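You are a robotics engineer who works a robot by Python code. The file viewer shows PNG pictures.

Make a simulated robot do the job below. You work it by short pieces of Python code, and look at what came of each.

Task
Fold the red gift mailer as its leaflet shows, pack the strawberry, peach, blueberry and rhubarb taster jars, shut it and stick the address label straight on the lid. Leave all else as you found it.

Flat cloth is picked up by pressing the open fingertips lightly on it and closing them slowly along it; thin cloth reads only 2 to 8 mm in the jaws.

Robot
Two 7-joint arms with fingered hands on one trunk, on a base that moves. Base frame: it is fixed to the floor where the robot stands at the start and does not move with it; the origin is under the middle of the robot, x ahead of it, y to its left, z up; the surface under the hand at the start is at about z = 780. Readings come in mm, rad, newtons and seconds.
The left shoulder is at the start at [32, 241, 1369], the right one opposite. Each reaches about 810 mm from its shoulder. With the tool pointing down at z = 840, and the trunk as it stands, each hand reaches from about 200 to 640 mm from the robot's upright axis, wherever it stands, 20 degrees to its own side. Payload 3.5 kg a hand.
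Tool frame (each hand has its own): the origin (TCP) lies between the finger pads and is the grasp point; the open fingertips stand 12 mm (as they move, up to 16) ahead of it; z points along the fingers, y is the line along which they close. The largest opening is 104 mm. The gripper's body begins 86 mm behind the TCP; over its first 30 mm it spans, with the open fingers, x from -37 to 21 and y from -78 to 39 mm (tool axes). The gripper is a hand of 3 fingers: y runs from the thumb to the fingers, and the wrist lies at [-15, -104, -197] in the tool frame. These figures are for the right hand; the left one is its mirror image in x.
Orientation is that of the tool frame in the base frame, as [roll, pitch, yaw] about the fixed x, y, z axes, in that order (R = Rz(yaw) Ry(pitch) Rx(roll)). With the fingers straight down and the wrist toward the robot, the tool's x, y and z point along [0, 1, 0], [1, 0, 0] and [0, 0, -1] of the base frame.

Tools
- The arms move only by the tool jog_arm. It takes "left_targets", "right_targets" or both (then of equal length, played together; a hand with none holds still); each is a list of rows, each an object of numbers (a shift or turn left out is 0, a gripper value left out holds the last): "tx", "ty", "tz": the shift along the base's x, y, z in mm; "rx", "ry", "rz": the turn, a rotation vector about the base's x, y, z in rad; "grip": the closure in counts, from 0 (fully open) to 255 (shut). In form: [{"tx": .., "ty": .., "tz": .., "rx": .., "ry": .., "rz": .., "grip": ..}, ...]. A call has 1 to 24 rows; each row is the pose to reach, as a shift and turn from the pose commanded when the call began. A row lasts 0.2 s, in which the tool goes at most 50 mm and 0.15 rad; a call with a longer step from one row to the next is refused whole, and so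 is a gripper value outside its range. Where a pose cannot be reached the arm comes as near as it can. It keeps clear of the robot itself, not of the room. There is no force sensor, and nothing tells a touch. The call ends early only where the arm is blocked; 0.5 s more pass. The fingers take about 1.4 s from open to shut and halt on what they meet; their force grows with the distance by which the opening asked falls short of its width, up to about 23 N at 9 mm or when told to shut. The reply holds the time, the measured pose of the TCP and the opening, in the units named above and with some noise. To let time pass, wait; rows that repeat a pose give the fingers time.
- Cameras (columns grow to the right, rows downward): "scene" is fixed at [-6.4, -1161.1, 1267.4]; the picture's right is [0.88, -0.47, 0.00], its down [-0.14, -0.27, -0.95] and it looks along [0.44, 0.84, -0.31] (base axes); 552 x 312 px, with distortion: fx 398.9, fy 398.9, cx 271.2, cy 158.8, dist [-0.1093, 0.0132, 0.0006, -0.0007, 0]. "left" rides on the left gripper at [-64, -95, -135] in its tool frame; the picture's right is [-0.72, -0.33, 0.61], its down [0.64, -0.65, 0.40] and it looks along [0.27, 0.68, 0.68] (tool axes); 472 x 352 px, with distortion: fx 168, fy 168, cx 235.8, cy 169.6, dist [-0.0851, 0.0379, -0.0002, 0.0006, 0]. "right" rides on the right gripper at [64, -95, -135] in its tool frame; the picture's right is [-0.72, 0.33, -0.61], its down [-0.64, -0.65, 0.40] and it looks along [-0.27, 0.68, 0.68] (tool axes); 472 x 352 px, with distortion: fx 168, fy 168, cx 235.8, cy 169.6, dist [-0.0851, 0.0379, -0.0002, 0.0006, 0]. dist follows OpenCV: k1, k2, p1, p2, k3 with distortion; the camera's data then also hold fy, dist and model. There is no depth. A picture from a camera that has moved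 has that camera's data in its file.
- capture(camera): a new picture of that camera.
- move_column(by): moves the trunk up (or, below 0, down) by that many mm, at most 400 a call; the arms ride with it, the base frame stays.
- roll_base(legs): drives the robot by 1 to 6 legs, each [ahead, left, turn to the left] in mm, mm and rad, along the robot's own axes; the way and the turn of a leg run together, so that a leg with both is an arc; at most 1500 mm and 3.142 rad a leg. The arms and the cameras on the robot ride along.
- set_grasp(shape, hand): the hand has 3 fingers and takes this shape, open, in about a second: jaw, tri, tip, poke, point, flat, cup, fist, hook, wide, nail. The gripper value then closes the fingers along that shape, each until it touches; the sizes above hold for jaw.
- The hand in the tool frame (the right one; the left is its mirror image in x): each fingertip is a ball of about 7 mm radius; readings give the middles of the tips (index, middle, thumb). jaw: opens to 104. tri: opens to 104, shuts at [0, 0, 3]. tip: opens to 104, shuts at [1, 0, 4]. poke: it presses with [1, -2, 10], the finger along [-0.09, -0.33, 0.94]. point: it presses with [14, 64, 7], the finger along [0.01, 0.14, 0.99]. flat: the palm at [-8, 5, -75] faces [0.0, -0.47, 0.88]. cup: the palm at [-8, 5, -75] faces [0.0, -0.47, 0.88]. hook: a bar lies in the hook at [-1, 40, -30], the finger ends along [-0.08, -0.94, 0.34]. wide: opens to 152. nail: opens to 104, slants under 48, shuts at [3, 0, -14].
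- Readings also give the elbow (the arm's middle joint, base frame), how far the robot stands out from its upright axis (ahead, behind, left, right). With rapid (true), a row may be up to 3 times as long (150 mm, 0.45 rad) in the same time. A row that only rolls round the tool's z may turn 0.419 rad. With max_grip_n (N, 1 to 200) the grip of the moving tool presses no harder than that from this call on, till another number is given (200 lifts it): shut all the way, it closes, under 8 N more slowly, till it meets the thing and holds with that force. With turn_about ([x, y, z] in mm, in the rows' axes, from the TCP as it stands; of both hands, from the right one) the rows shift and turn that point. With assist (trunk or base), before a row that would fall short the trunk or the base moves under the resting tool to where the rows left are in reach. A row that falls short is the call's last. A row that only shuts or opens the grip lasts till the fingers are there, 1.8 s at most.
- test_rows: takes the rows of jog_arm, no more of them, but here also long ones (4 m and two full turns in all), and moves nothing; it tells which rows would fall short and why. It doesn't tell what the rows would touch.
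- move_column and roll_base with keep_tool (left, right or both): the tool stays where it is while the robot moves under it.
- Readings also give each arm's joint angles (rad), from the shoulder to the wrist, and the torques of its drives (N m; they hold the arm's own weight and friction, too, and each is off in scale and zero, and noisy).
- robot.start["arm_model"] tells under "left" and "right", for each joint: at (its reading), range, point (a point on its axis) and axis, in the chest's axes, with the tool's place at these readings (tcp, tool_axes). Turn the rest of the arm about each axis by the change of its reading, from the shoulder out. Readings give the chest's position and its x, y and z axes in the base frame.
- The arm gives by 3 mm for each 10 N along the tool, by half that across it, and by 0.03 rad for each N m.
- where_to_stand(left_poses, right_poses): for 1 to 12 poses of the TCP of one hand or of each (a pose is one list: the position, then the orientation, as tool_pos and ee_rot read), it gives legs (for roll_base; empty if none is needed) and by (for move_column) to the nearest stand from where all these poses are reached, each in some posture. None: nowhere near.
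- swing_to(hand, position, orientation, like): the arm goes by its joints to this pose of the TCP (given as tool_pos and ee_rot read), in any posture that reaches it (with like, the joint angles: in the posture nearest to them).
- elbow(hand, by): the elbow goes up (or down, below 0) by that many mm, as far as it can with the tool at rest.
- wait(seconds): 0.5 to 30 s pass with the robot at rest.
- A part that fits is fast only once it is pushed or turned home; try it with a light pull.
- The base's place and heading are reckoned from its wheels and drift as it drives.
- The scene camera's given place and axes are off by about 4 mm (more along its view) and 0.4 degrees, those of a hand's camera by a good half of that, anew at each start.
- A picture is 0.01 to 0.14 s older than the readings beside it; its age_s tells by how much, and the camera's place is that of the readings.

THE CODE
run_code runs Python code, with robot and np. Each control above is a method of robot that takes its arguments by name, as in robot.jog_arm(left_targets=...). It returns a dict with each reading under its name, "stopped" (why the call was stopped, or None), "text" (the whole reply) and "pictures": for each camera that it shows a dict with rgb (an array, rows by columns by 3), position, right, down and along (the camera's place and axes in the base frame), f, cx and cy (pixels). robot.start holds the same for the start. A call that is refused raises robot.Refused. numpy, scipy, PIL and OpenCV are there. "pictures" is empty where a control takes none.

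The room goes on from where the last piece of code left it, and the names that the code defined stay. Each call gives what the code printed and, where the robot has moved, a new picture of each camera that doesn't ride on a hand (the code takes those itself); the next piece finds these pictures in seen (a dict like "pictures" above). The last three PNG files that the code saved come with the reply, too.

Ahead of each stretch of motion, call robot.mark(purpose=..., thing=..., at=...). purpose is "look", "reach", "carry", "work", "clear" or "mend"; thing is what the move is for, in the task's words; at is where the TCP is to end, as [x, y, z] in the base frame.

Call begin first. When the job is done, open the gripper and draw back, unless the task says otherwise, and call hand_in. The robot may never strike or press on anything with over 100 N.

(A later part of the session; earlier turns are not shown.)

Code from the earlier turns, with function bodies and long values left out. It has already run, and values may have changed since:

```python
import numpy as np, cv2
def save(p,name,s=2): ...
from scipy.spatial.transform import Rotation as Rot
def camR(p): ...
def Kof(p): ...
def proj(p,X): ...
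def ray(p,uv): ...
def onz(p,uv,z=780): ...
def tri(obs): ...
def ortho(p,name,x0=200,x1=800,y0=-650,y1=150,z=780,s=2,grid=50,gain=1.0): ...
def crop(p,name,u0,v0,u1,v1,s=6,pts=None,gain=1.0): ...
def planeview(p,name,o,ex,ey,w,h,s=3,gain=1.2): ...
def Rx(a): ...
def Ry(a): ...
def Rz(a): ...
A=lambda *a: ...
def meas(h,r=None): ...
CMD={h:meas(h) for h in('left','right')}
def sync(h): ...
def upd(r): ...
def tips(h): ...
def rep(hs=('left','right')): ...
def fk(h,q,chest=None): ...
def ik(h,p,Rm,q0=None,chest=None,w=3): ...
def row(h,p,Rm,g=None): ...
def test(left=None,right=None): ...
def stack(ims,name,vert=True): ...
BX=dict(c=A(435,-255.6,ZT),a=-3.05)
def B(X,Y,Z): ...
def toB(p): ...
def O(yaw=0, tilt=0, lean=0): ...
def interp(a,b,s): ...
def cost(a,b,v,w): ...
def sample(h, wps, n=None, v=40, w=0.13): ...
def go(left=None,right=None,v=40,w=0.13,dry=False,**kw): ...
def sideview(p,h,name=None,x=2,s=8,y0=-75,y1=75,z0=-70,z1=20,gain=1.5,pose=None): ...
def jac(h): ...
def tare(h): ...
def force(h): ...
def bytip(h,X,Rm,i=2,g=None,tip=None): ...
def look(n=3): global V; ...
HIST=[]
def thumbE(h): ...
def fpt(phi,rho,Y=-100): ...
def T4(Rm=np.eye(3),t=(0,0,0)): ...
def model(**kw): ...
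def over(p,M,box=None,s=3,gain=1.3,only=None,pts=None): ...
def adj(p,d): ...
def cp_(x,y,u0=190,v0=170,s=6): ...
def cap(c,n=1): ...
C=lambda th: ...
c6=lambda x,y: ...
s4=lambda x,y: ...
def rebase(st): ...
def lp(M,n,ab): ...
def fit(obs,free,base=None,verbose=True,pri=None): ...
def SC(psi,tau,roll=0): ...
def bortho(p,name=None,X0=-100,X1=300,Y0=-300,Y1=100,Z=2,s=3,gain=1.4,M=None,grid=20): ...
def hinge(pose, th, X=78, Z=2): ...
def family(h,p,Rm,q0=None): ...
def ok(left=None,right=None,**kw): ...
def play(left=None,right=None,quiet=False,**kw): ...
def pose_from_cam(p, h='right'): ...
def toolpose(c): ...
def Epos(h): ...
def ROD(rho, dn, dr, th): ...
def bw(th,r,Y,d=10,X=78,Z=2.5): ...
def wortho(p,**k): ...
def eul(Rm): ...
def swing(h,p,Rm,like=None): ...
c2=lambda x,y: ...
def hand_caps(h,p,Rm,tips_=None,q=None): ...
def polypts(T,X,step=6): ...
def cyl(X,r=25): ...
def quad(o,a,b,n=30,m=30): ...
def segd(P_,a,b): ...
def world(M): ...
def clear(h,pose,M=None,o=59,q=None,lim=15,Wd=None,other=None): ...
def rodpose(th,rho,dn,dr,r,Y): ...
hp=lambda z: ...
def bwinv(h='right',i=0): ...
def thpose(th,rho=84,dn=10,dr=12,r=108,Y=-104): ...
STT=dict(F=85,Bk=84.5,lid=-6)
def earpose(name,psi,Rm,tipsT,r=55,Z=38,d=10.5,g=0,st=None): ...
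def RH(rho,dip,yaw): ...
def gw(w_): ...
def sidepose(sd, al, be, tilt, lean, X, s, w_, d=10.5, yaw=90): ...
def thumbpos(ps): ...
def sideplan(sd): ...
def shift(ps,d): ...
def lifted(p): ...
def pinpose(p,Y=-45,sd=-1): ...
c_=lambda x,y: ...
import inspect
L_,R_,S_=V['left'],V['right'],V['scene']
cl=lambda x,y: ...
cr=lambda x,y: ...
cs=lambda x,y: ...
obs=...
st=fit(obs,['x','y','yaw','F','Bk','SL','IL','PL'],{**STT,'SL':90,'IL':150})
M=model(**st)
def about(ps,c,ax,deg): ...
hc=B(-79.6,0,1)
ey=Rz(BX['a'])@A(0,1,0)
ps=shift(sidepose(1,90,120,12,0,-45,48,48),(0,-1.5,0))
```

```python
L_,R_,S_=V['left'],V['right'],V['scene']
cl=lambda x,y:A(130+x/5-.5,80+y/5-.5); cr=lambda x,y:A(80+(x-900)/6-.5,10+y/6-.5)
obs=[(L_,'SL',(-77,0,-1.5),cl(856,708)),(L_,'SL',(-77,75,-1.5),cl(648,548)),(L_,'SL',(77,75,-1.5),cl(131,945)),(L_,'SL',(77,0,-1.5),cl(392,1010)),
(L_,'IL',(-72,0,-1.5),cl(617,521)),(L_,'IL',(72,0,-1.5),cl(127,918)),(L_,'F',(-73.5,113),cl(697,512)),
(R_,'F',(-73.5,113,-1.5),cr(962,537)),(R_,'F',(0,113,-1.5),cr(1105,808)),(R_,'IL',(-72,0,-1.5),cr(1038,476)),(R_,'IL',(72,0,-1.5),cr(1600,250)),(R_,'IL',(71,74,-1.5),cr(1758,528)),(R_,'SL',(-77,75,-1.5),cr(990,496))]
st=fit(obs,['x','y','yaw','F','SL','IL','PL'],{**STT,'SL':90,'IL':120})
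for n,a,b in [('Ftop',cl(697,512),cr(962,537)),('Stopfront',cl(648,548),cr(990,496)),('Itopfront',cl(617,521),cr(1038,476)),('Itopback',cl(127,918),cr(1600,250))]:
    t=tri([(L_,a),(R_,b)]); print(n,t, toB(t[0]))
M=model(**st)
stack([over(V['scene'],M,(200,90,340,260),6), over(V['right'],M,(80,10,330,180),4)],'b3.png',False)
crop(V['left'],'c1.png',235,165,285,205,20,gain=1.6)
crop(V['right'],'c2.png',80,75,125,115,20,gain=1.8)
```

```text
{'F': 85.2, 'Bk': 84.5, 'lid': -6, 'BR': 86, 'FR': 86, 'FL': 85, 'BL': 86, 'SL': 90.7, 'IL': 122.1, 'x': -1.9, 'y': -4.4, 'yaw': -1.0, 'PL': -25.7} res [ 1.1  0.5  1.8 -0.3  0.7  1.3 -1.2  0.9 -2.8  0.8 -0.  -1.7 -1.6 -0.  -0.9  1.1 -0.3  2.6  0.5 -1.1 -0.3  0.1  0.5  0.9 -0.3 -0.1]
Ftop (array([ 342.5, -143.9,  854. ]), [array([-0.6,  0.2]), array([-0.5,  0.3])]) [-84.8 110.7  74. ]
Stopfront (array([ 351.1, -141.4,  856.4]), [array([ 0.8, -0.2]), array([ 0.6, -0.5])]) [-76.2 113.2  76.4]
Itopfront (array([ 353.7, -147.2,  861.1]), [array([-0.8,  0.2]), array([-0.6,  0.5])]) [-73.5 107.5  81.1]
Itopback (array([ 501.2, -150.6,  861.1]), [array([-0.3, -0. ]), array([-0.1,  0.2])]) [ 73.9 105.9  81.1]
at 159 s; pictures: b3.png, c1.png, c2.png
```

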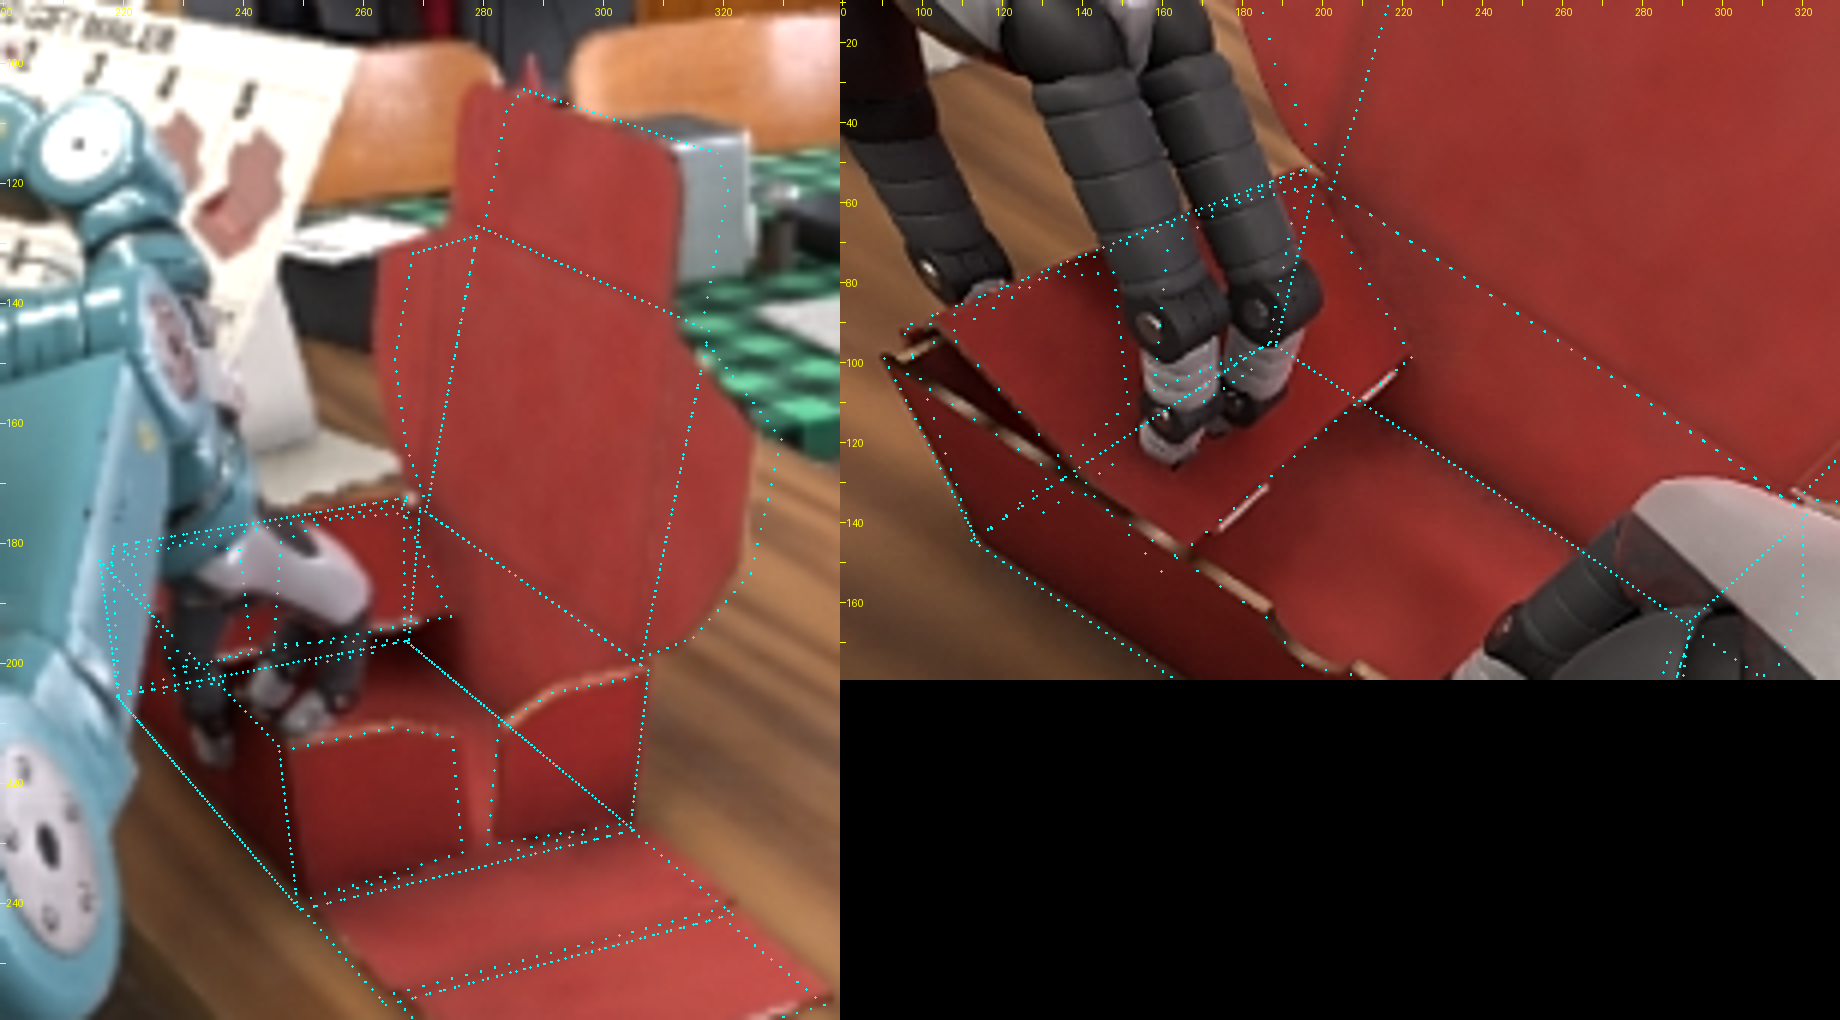

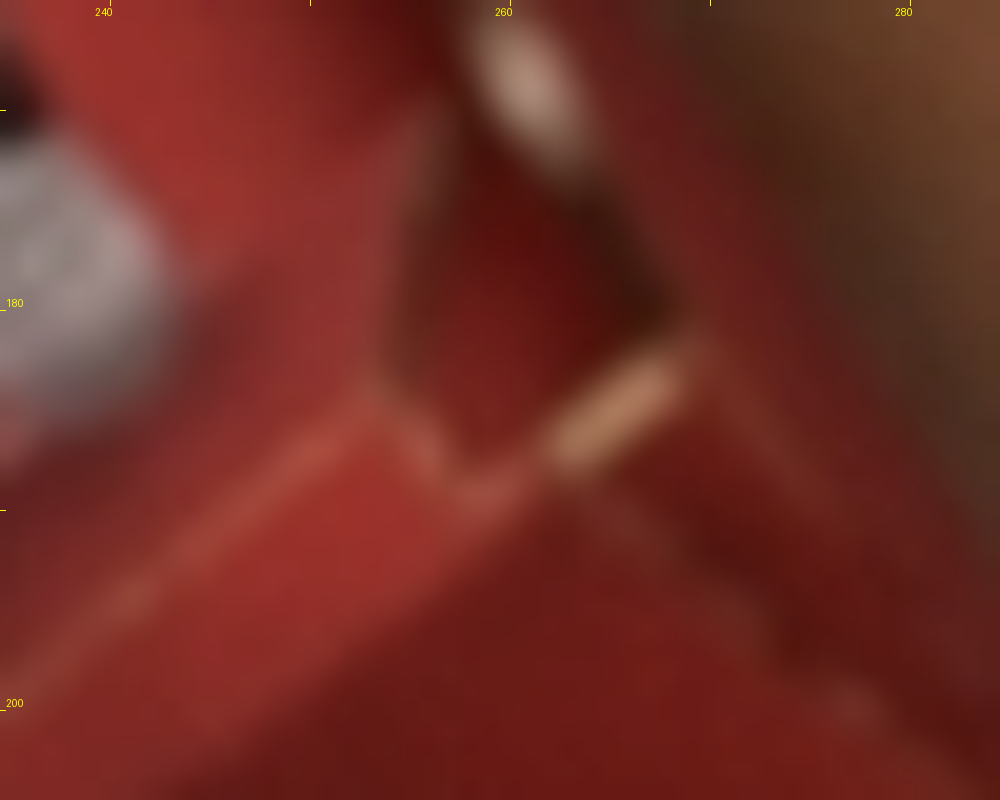

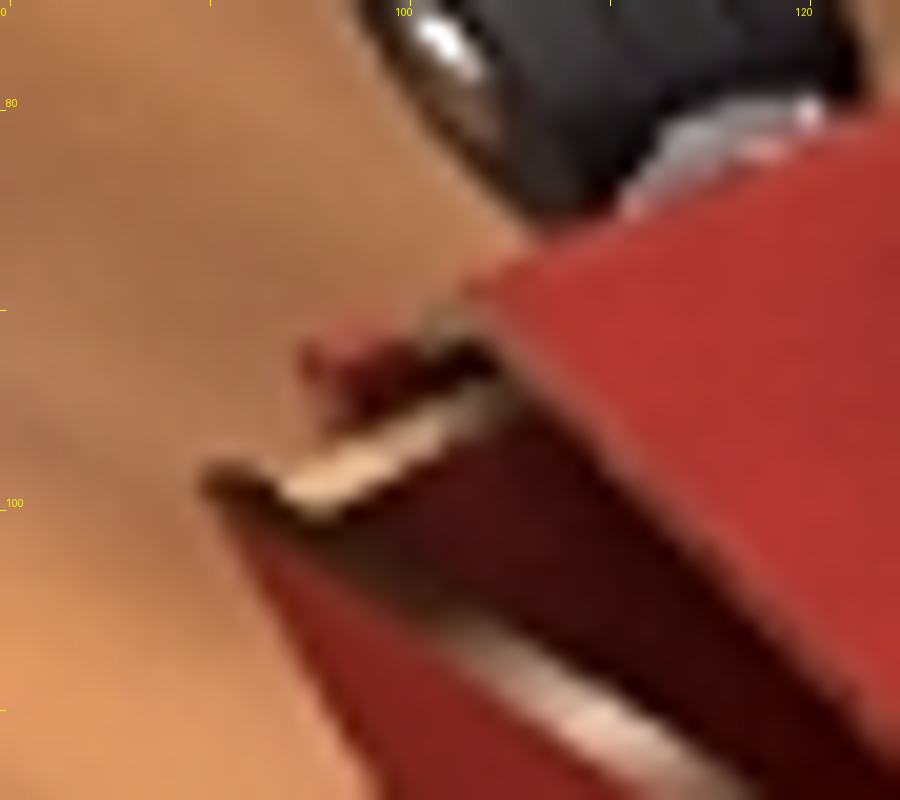

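```python
print([h[0] for h in HIST[-6:]])
Vo=[h[1] for h in HIST if abs(h[0]-155.6)<0.05][-1]
crop(Vo['left'],'c1.png',150,130,330,310,6,gain=1.6)
crop(Vo['right'],'c2.png',80,30,240,150,8,gain=1.6)
```

```text
[153.4, 155.6, 155.6, 157.0, 157.9, 159.0]
at 159 s; pictures: c1.png, c2.png
```

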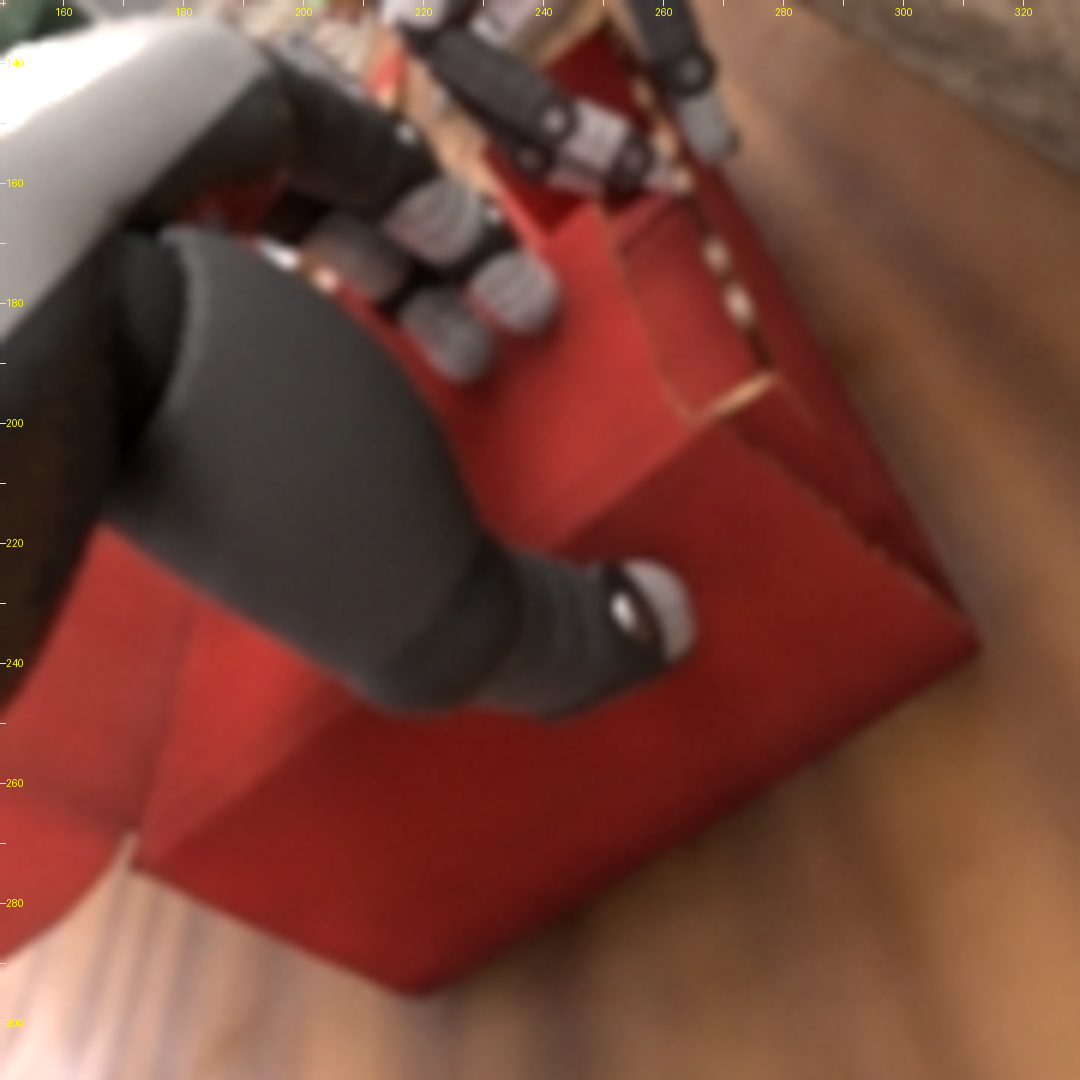

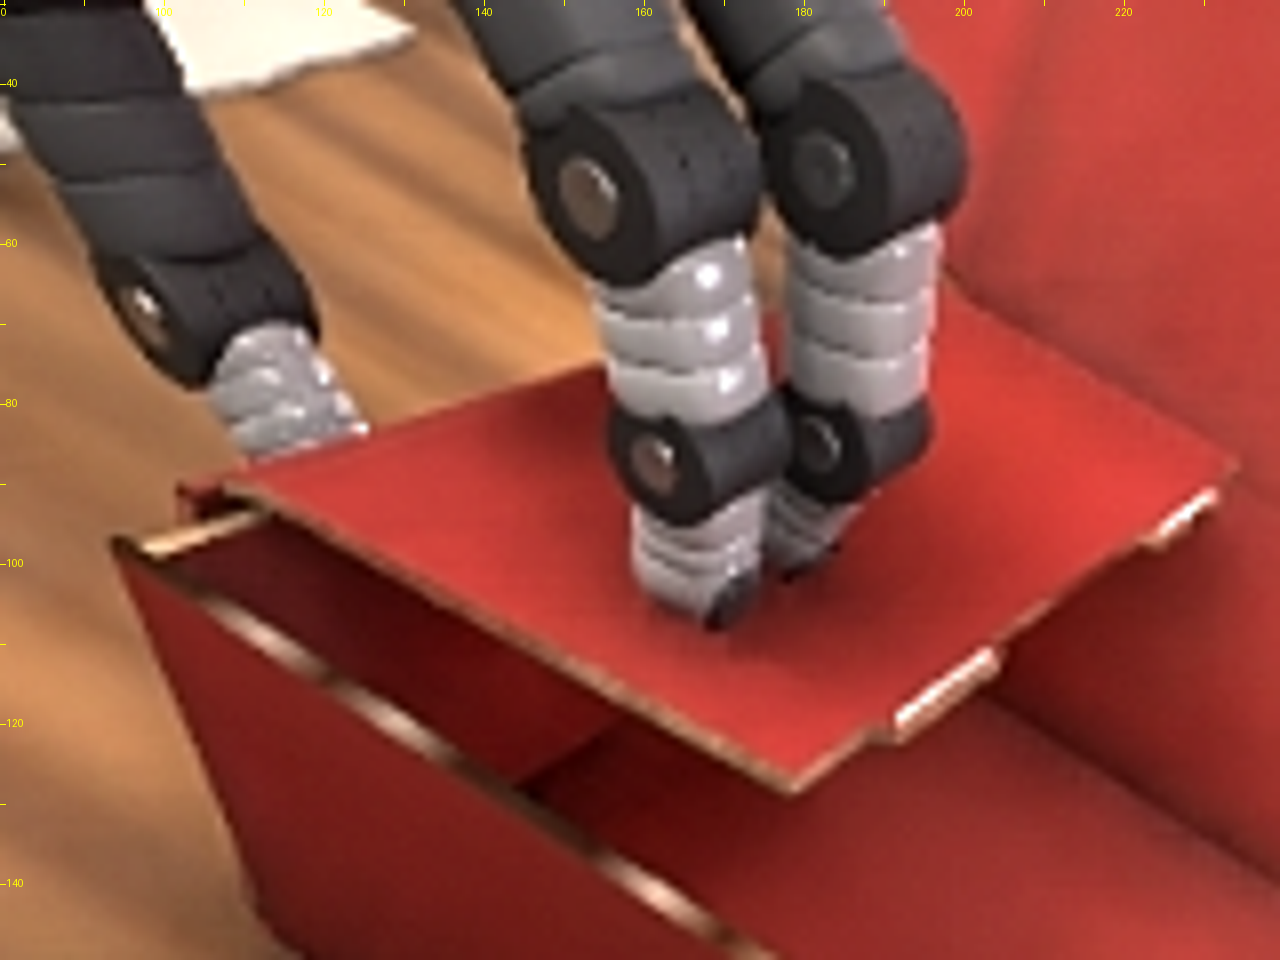

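```python
ps=shift(CMD['right']+(255,),(5,0,0))
robot.mark(purpose='work',thing='front wall, hold it upright under the roll-over',at=[float(x) for x in ps[0]])
go(right=[ps])
rep(['left']); print(force('left'))
look()
stack([crop(V['left'],None,130,80,310,290,5,gain=1.5), crop(V['right'],None,70,10,230,170,6,gain=1.5)],'b3.png',False)
```

```text
t 159.9 stopped None
right [ 350.8 -300.   825.1] err [ 0.7 -0.6  5.7] [ 0.4 -0.1 -0.2] w 0.1 q [0.25, 0.44, -0.92, 2.17, 0.05, -1.38, 1.11] tq [3.1, 2.11, 1.4, 0.43, -0.1, -0.23, -0.11] elb [127.9, -607.1, 963.7]
   tips [[351.8, -294.2, 823.6], [353.0, -310.0, 818.8], [340.6, -300.7, 824.1]]
t 159.9 stopped None
left [ 381.5 -160.4  840. ] err [ 1.8  1.2 -1.3] [ 0.1 -0.2 -0.1] w 44.6 q [0.74, 0.81, -1.12, 1.82, -1.54, 0.84, 2.15] tq [8.59, 0.25, 5.06, 4.63, 1.5, -0.71, 0.13] elb [212.5, 185.9, 1063.1]
   tips [[375.1, -189.5, 843.2], [391.2, -190.5, 843.9], [382.2, -137.0, 832.4]]
[ 0.6  5.3 -4.1]
at 160 s; pictures: scene, b3.png
```

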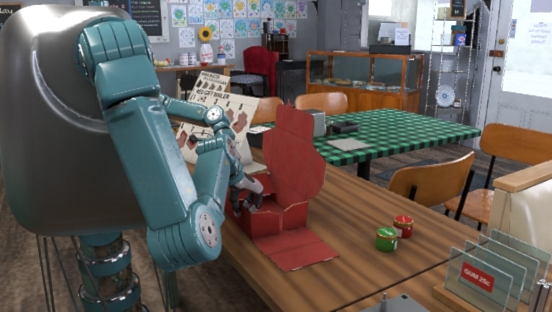

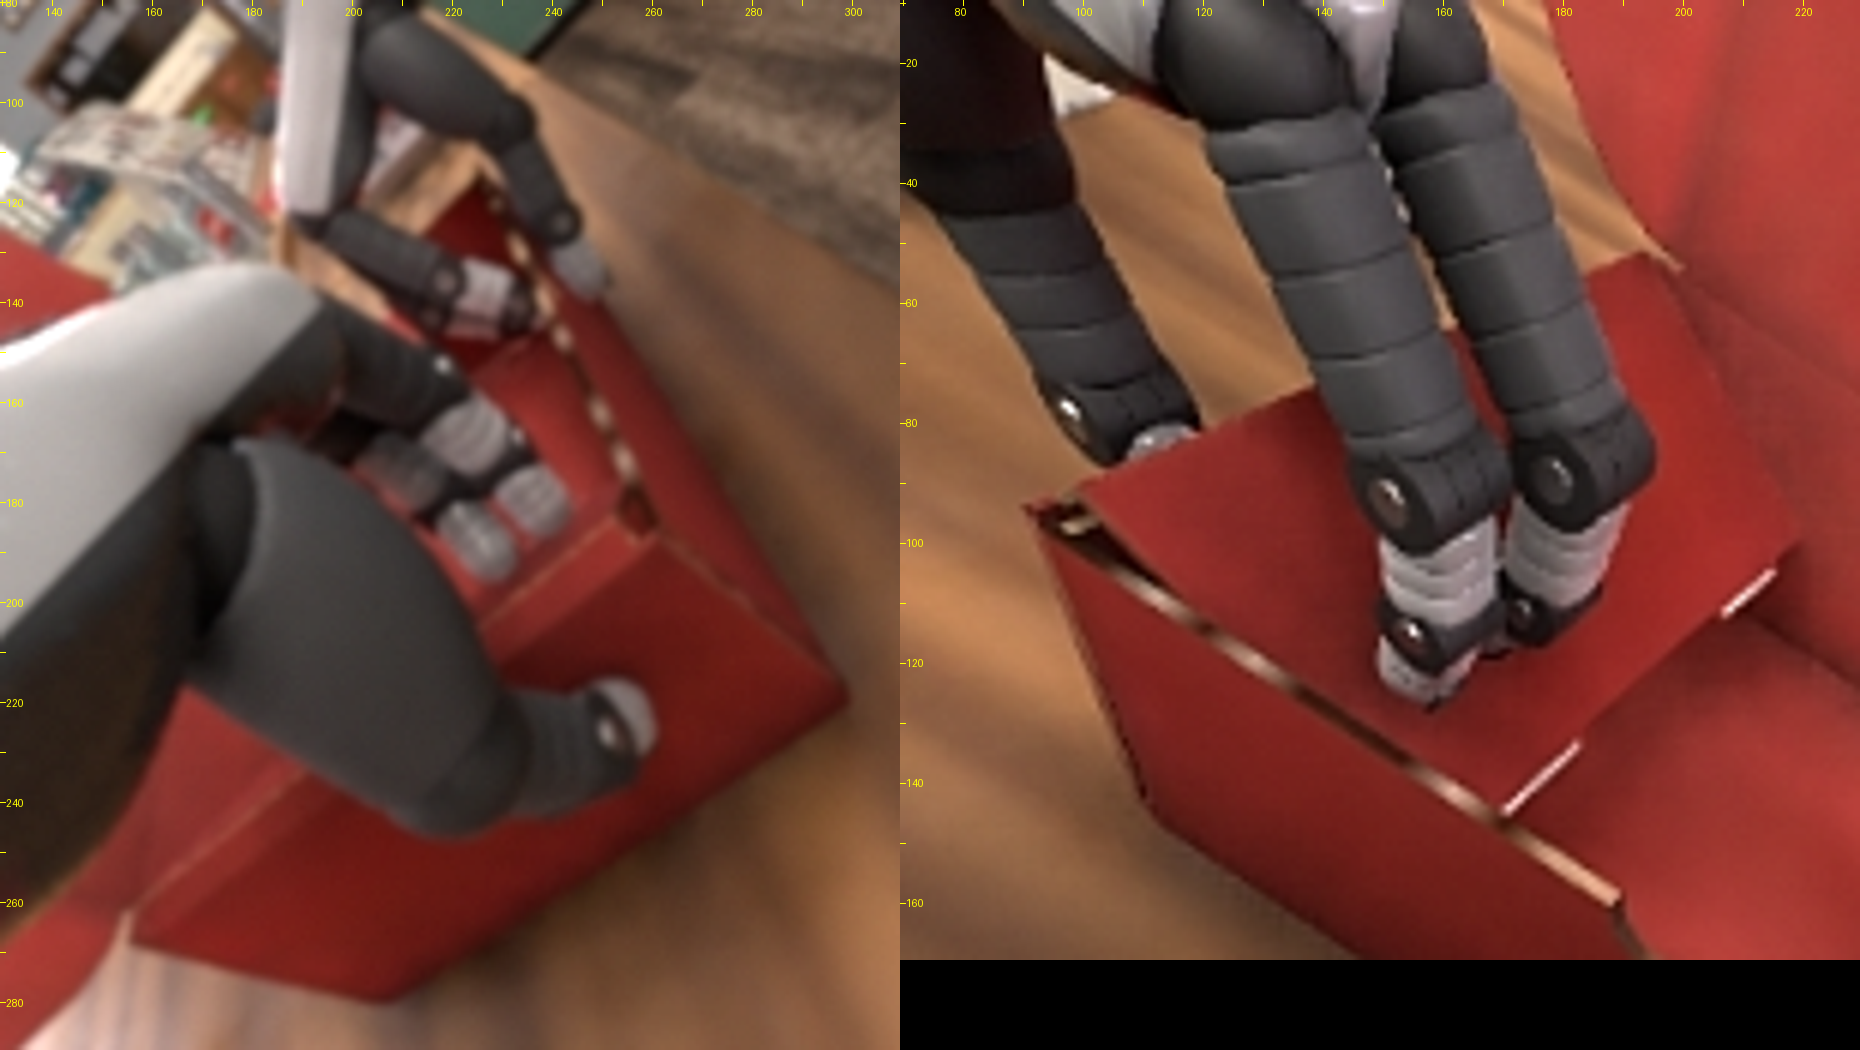

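```python
rebase(dict(x=-1.0,y=-3.0,yaw=np.radians(-0.8))) if False else None
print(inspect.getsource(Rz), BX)
```

```text
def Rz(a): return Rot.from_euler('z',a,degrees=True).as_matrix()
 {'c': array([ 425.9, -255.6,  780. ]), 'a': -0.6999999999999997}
at 160 s; pictures: none, as the robot has not moved
```

```python
rebase(dict(x=-1.0,y=-3.0,yaw=-0.8))
STT['F']=90
K3=[(90,138,7,0,-44,47,40),(90,155,2,0,-43,46,30)]
P3=[sidepose(1,*k) for k in K3]
print([ (toB(p[0]).round(1),round(p[2])) for p in P3],ok(left=P3))
robot.mark(purpose='work',thing='left side wall, roll the inner panel over',at=[float(x) for x in P3[-1][0]])
go(left=P3,v=8)
rep(['right']); print(force('left'))
look()
stack([crop(V['left'],None,130,80,310,290,5,gain=1.5), crop(V['right'],None,70,10,230,170,6,gain=1.5)],'b3.png',False)
```

```text
{'c': array([ 424.9, -258.6,  780. ]), 'a': -1.4999999999999998}
[(array([-46.3,  98.3,  50.6]), 155), (array([-45.4, 103.2,  42.9]), 180)] True
t 161.2 stopped None
left [ 384.8 -151.5  825.5] err [2.5 2.7 2.6] [0.1 0.1 0.3] w 28.5 q [0.81, 0.77, -1.2, 1.82, -1.74, 0.94, 2.35] tq [6.67, -2.16, 3.45, 2.51, 0.67, -1.46, -0.1] elb [226.2, 175.9, 1064.2]
   tips [[379.1, -168.3, 824.3], [394.9, -172.5, 823.5], [383.8, -137.5, 824.6]]
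t 161.2 stopped None
right [ 351.9 -301.3  823.9] err [ 1.8 -1.9  4.5] [ 0.1 -0.4 -0.3] w 0.1 q [0.25, 0.44, -0.92, 2.16, 0.05, -1.38, 1.11] tq [2.37, 0.6, 0.37, 1.28, 0.45, 0.09, -0.04] elb [127.2, -605.9, 962.9]
   tips [[352.9, -295.5, 822.4], [354.1, -311.4, 817.7], [341.7, -301.9, 822.9]]
[-4.3 12.8  8.7]
at 162 s; pictures: scene, b3.png
```

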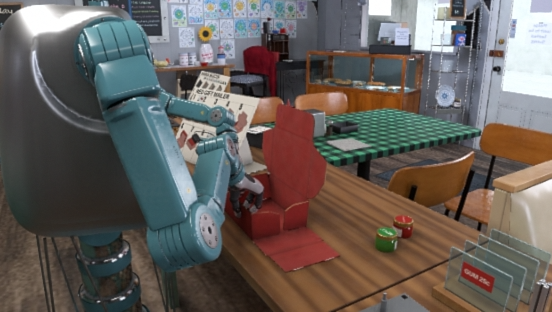

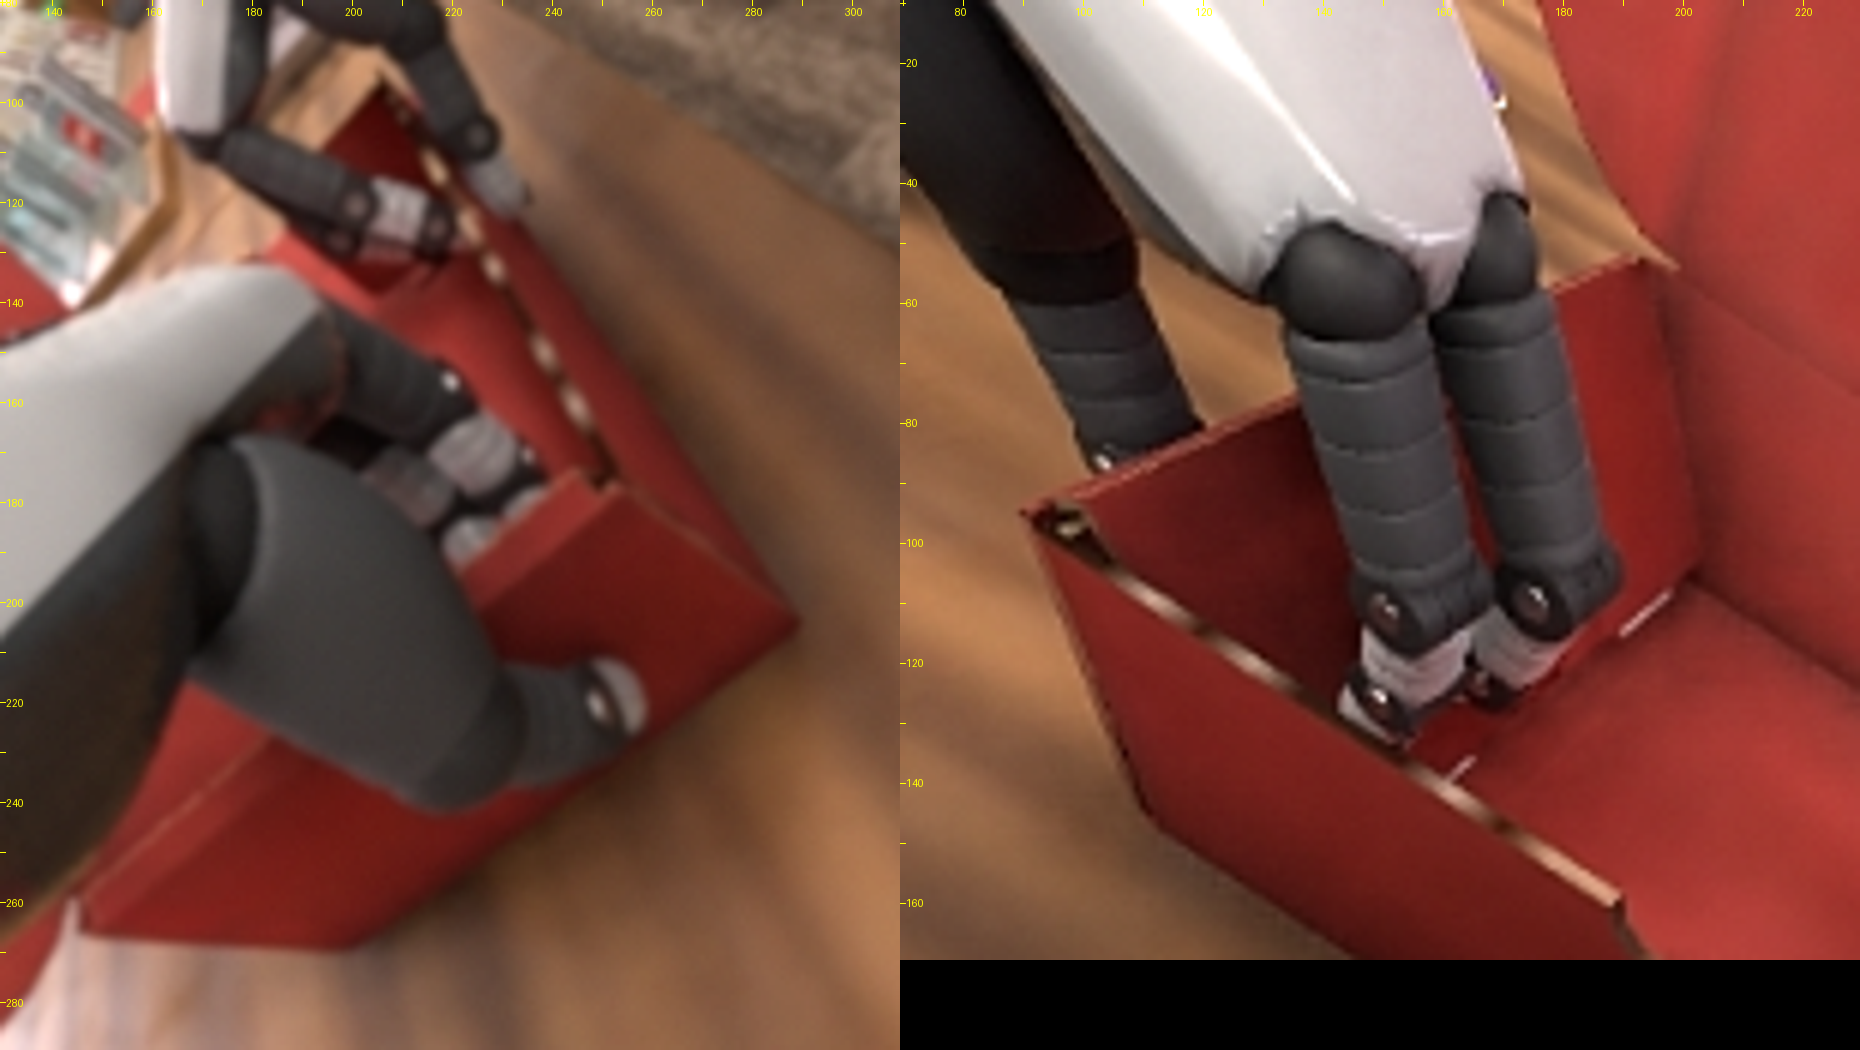

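```python
L_,R_,S_=V['left'],V['right'],V['scene']
cl=lambda x,y:A(130+x/5-.5,80+y/5-.5); cr=lambda x,y:A(70+(x-900)/6-.5,10+y/6-.5)
obs=[(L_,'SL',(-77,0,-1.5),cl(802,624)),(L_,'SL',(-77,75,-1.5),cl(618,484)),(L_,'SL',(77,75,-1.5),cl(79,932)),(L_,'SL',(77,0,-1.5),cl(355,951)),
(L_,'P'+'L',(-73.5,6,-1.5),cl(582,468)),(L_,'PL',(73.5,6,-1.5),cl(76,900)),
(R_,'F',(0,113,-1.5),cr(1150,815)),(R_,'IL',(-73.5,0,-1.5),cr(1078,505)),(R_,'IL',(73.5,0,-1.5),cr(1642,260)),(R_,'IL',(71,74,-1.5),cr(1698,566)),(R_,'SL',(-77,75,-1.5),cr(1020,511))]
st=fit(obs,['x','y','yaw','SL','IL','PL'],{**STT,'SL':90,'IL':150})
M=model(**st)
Vp=HIST[-2][1]
stack([over(V['scene'],M,(240,90,340,250),6), over(Vp['scene'],M,(240,90,340,250),6)],'b3.png',False)
crop(V['right'],'c2.png',170,35,220,85,18,gain=1.6)
crop(V['left'],'c1.png',130,235,190,280,16,gain=1.6)
```

```text
{'F': 90, 'Bk': 84.5, 'lid': -6, 'BR': 86, 'FR': 86, 'FL': 85, 'BL': 86, 'SL': 90.8, 'IL': 153.1, 'x': 2.0, 'y': -1.5, 'yaw': 1.0, 'PL': -9.7} res [ 0.6  0.1 -0.7  0.5  1.9  0.6 -0.7  0.6 -2.1 -0.5  1.3 -0.8 -0.9  3.   0.5  0.   1.1 -0.7  0.2 -1.2 -0.9 -1.8]
at 162 s; pictures: b3.png, c2.png, c1.png
```

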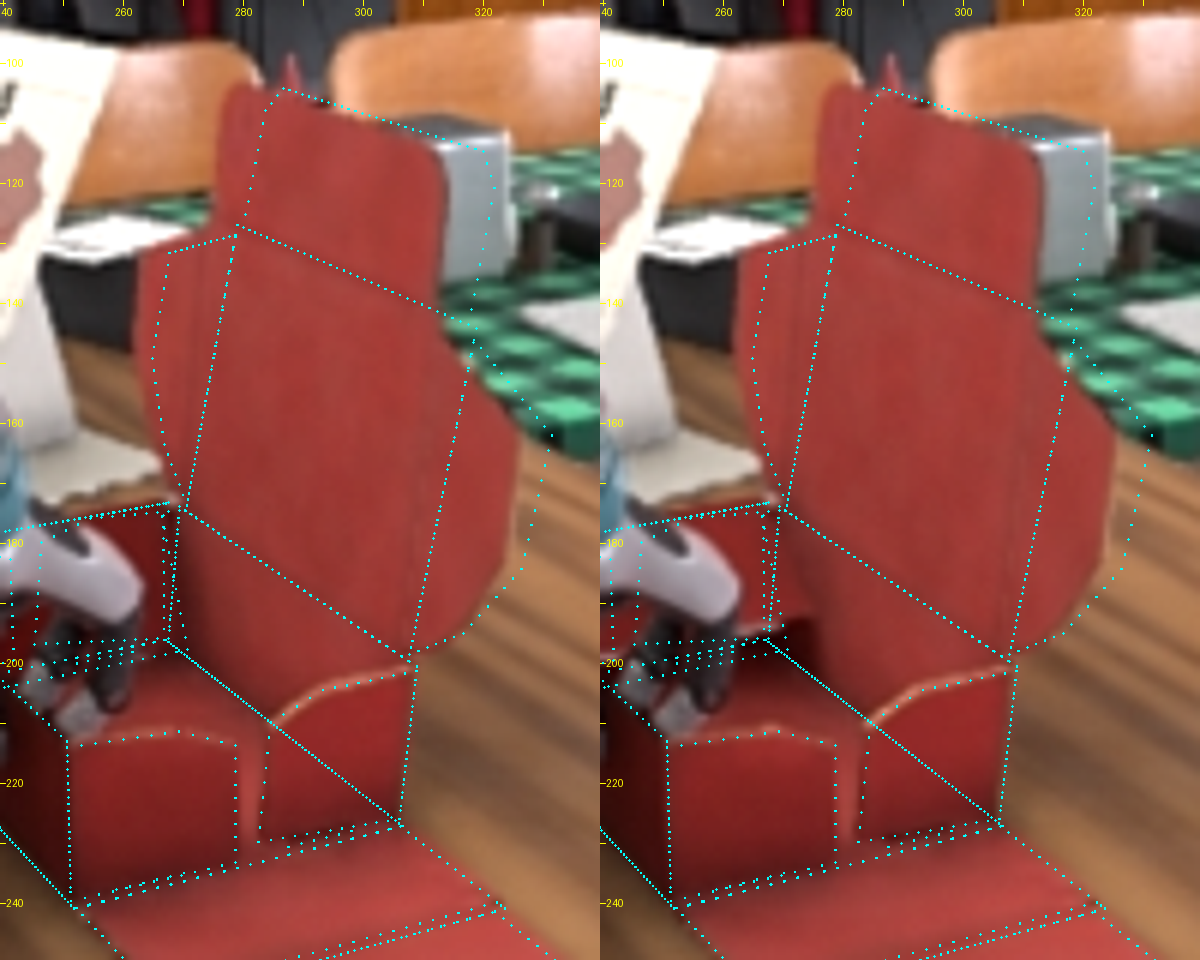

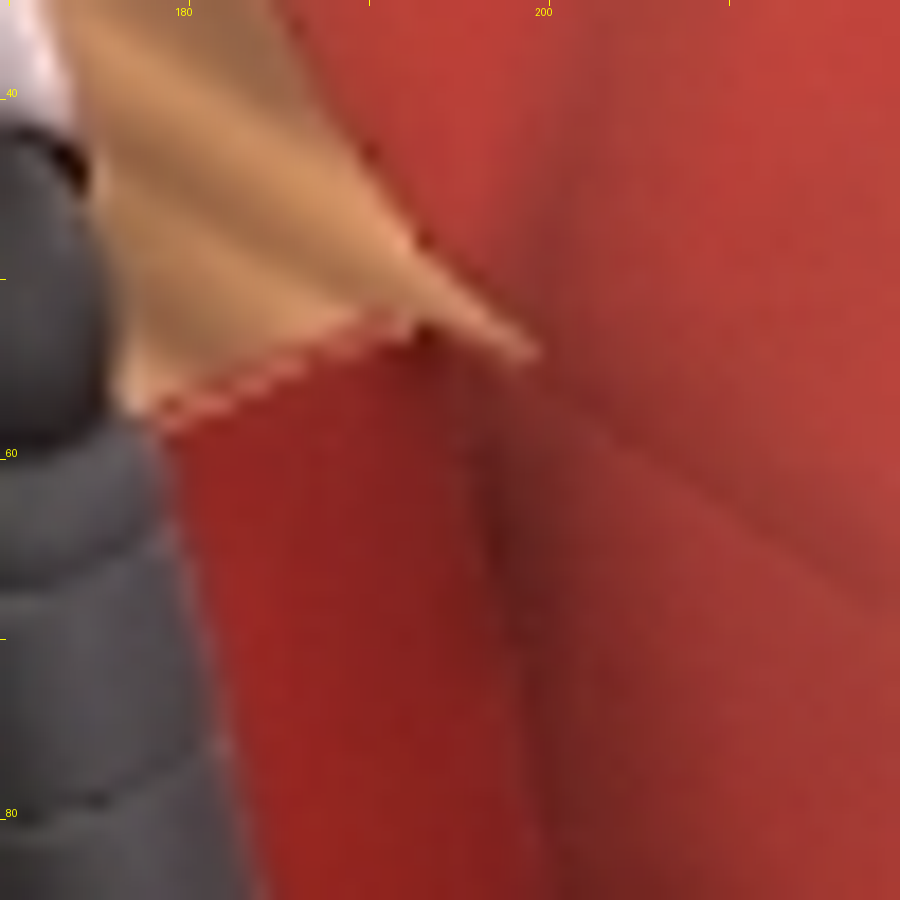

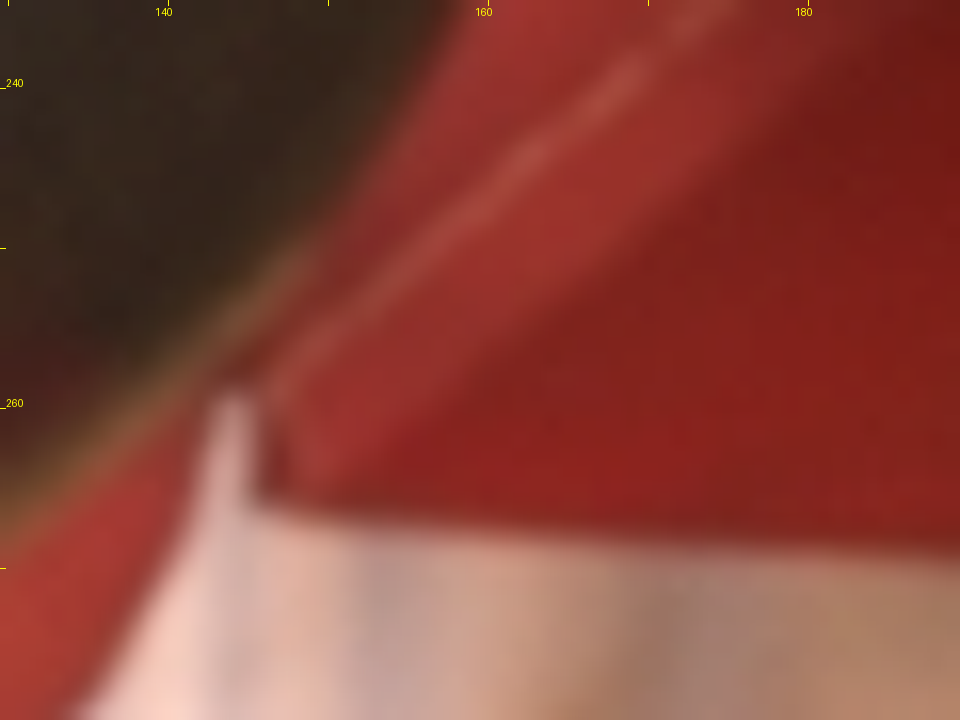

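```python
R_s=O(-90,0,0)
P4=[(B(-44,107.5,40),R_s,gw(21)),(B(-44,110.5,37),R_s,gw(12))]
print(ok(left=P4))
robot.mark(purpose='work',thing='left side wall, press the inner panel home',at=[float(x) for x in P4[-1][0]])
play(left=P4+[P4[-1]])
rep(['right']); print(force('left'))
look()
stack([crop(V['left'],None,130,80,310,290,5,gain=1.5), crop(V['right'],None,70,10,230,170,6,gain=1.5)],'b3.png',False)
```

```text
True
t 162.9 stopped None
left [ 385.3 -145.1  818.4] err [1.5 1.9 1.4] [ 0.1 -0.1  0.4] w 16.7 q [0.82, 0.76, -1.21, 1.81, -1.77, 0.95, 2.36] tq [7.97, -0.57, 4.12, 3.38, 0.66, -1.14, -0.02] elb [231.3, 172.4, 1064.1]
   tips [[378.9, -156.4, 816.0], [396.3, -157.0, 817.7], [385.0, -137.5, 818.1]]
t 162.9 stopped None
right [ 351.9 -301.4  823.9] err [ 1.8 -2.   4.5] [ 0.1 -0.4 -0.3] w 0.1 q [0.25, 0.44, -0.92, 2.17, 0.05, -1.38, 1.11] tq [2.43, 0.26, 0.42, 0.94, 0.33, 0.05, -0.1] elb [127.2, -605.9, 962.9]
   tips [[353.8, -295.3, 820.8], [354.1, -311.5, 817.7], [343.3, -302.3, 822.8]]
[-2.3  8.2  2.6]
at 163 s; pictures: scene, b3.png
```

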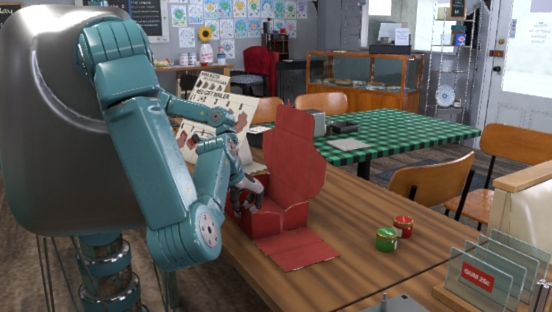

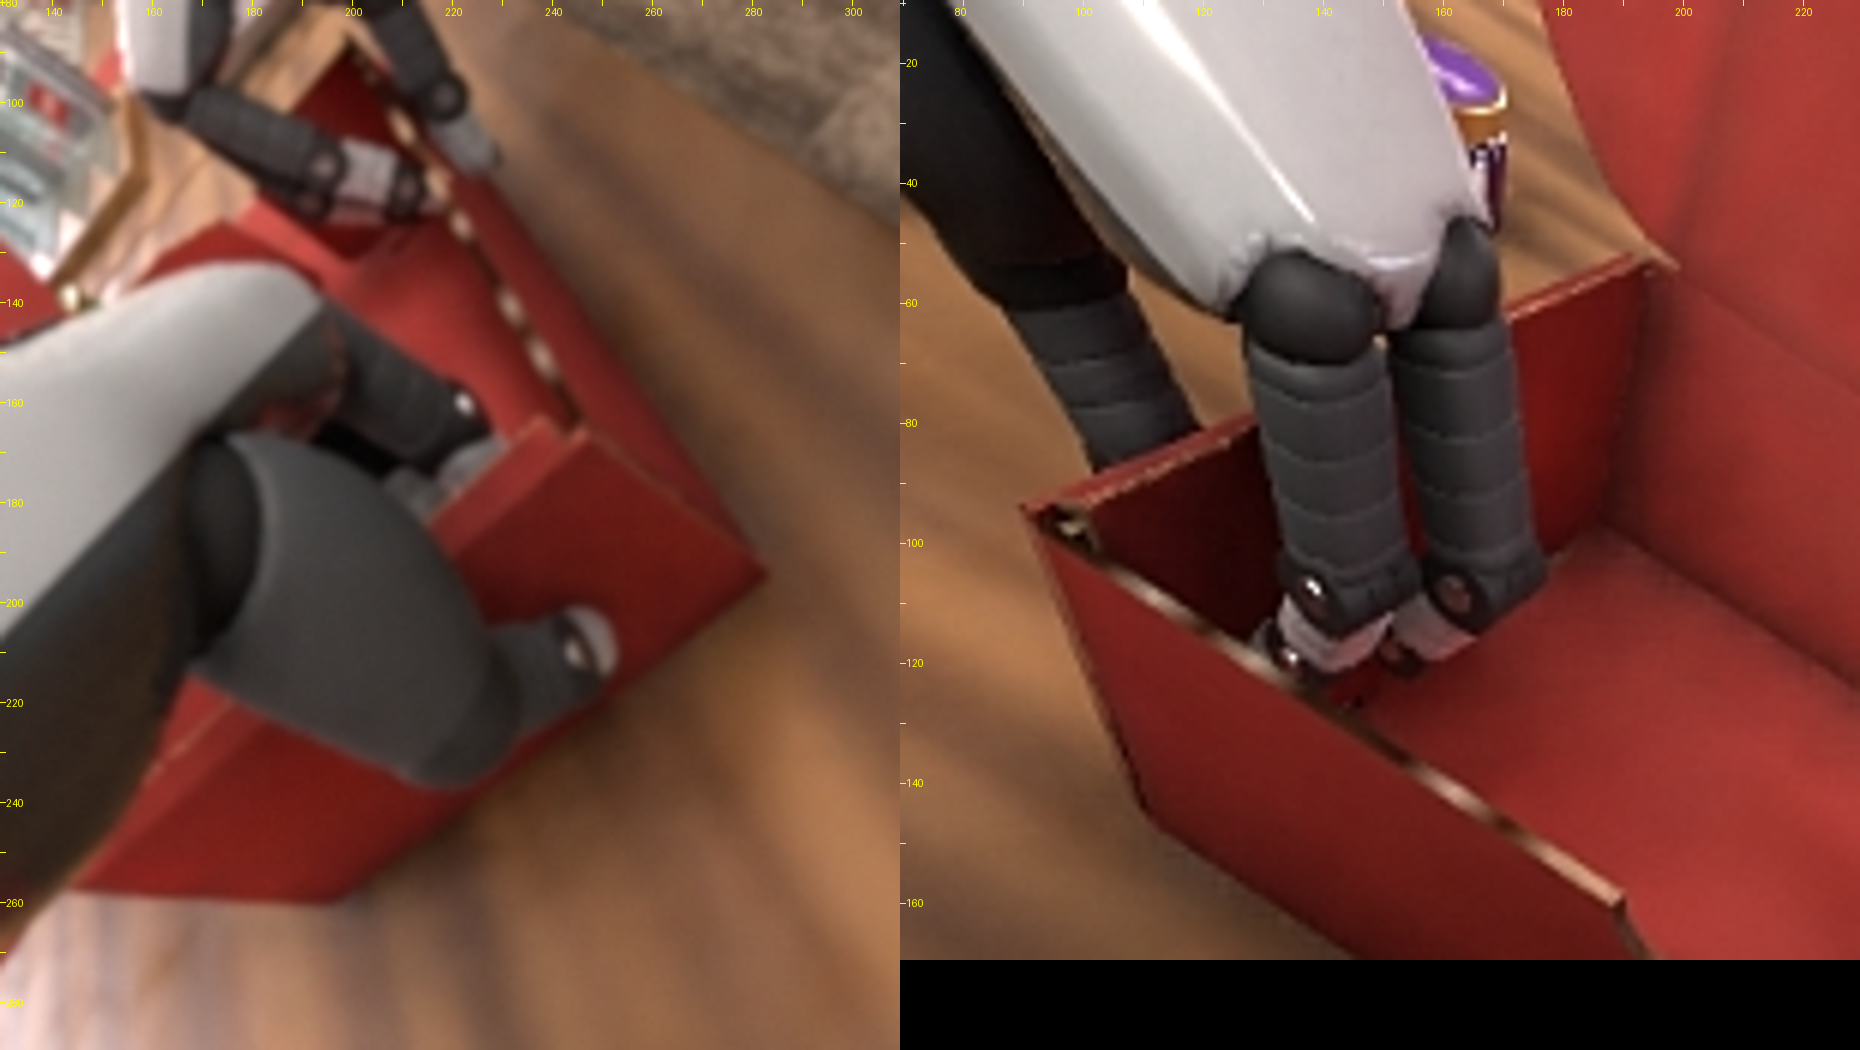

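```python
p=(B(-44,111.5,36),R_s,255)
play(left=[p,p])
robot.mark(purpose='clear',thing='left side wall',at=[float(x) for x in B(-44,108,50)])
play(left=[(B(-44,110.5,37),R_s,gw(40)),(B(-44,108,50),R_s,gw(50))])
look()
stack([crop(V['left'],None,130,80,310,290,5,gain=1.5), crop(V['right'],None,70,10,230,170,6,gain=1.5)],'b3.png',False)
```

```text
t 163.8 stopped None
left [ 385.1 -145.2  818.9] err [1.3 0.8 2.9] [ 0.1 -0.1  0.4] w 13.9 q [0.82, 0.76, -1.21, 1.81, -1.77, 0.95, 2.36] tq [6.96, -0.68, 3.13, 2.36, 0.49, -0.84, -0.05] elb [231.3, 172.4, 1064.1]
   tips [[378.7, -156.5, 816.5], [396.3, -155.9, 817.8], [384.0, -137.4, 818.3]]
t 165.4 stopped None
left [ 385.8 -150.2  828.9] err [ 2.1 -0.7 -1.1] [ 0.1 -0.1  0.3] w 53.8 q [0.83, 0.77, -1.2, 1.84, -1.77, 0.97, 2.39] tq [8.52, 2.54, 4.83, 2.08, 0.12, -0.09, -0.03] elb [233.0, 170.7, 1067.7]
   tips [[379.6, -184.7, 824.4], [394.7, -185.1, 824.2], [386.0, -116.8, 826.0]]
at 165 s; pictures: scene, b3.png
```

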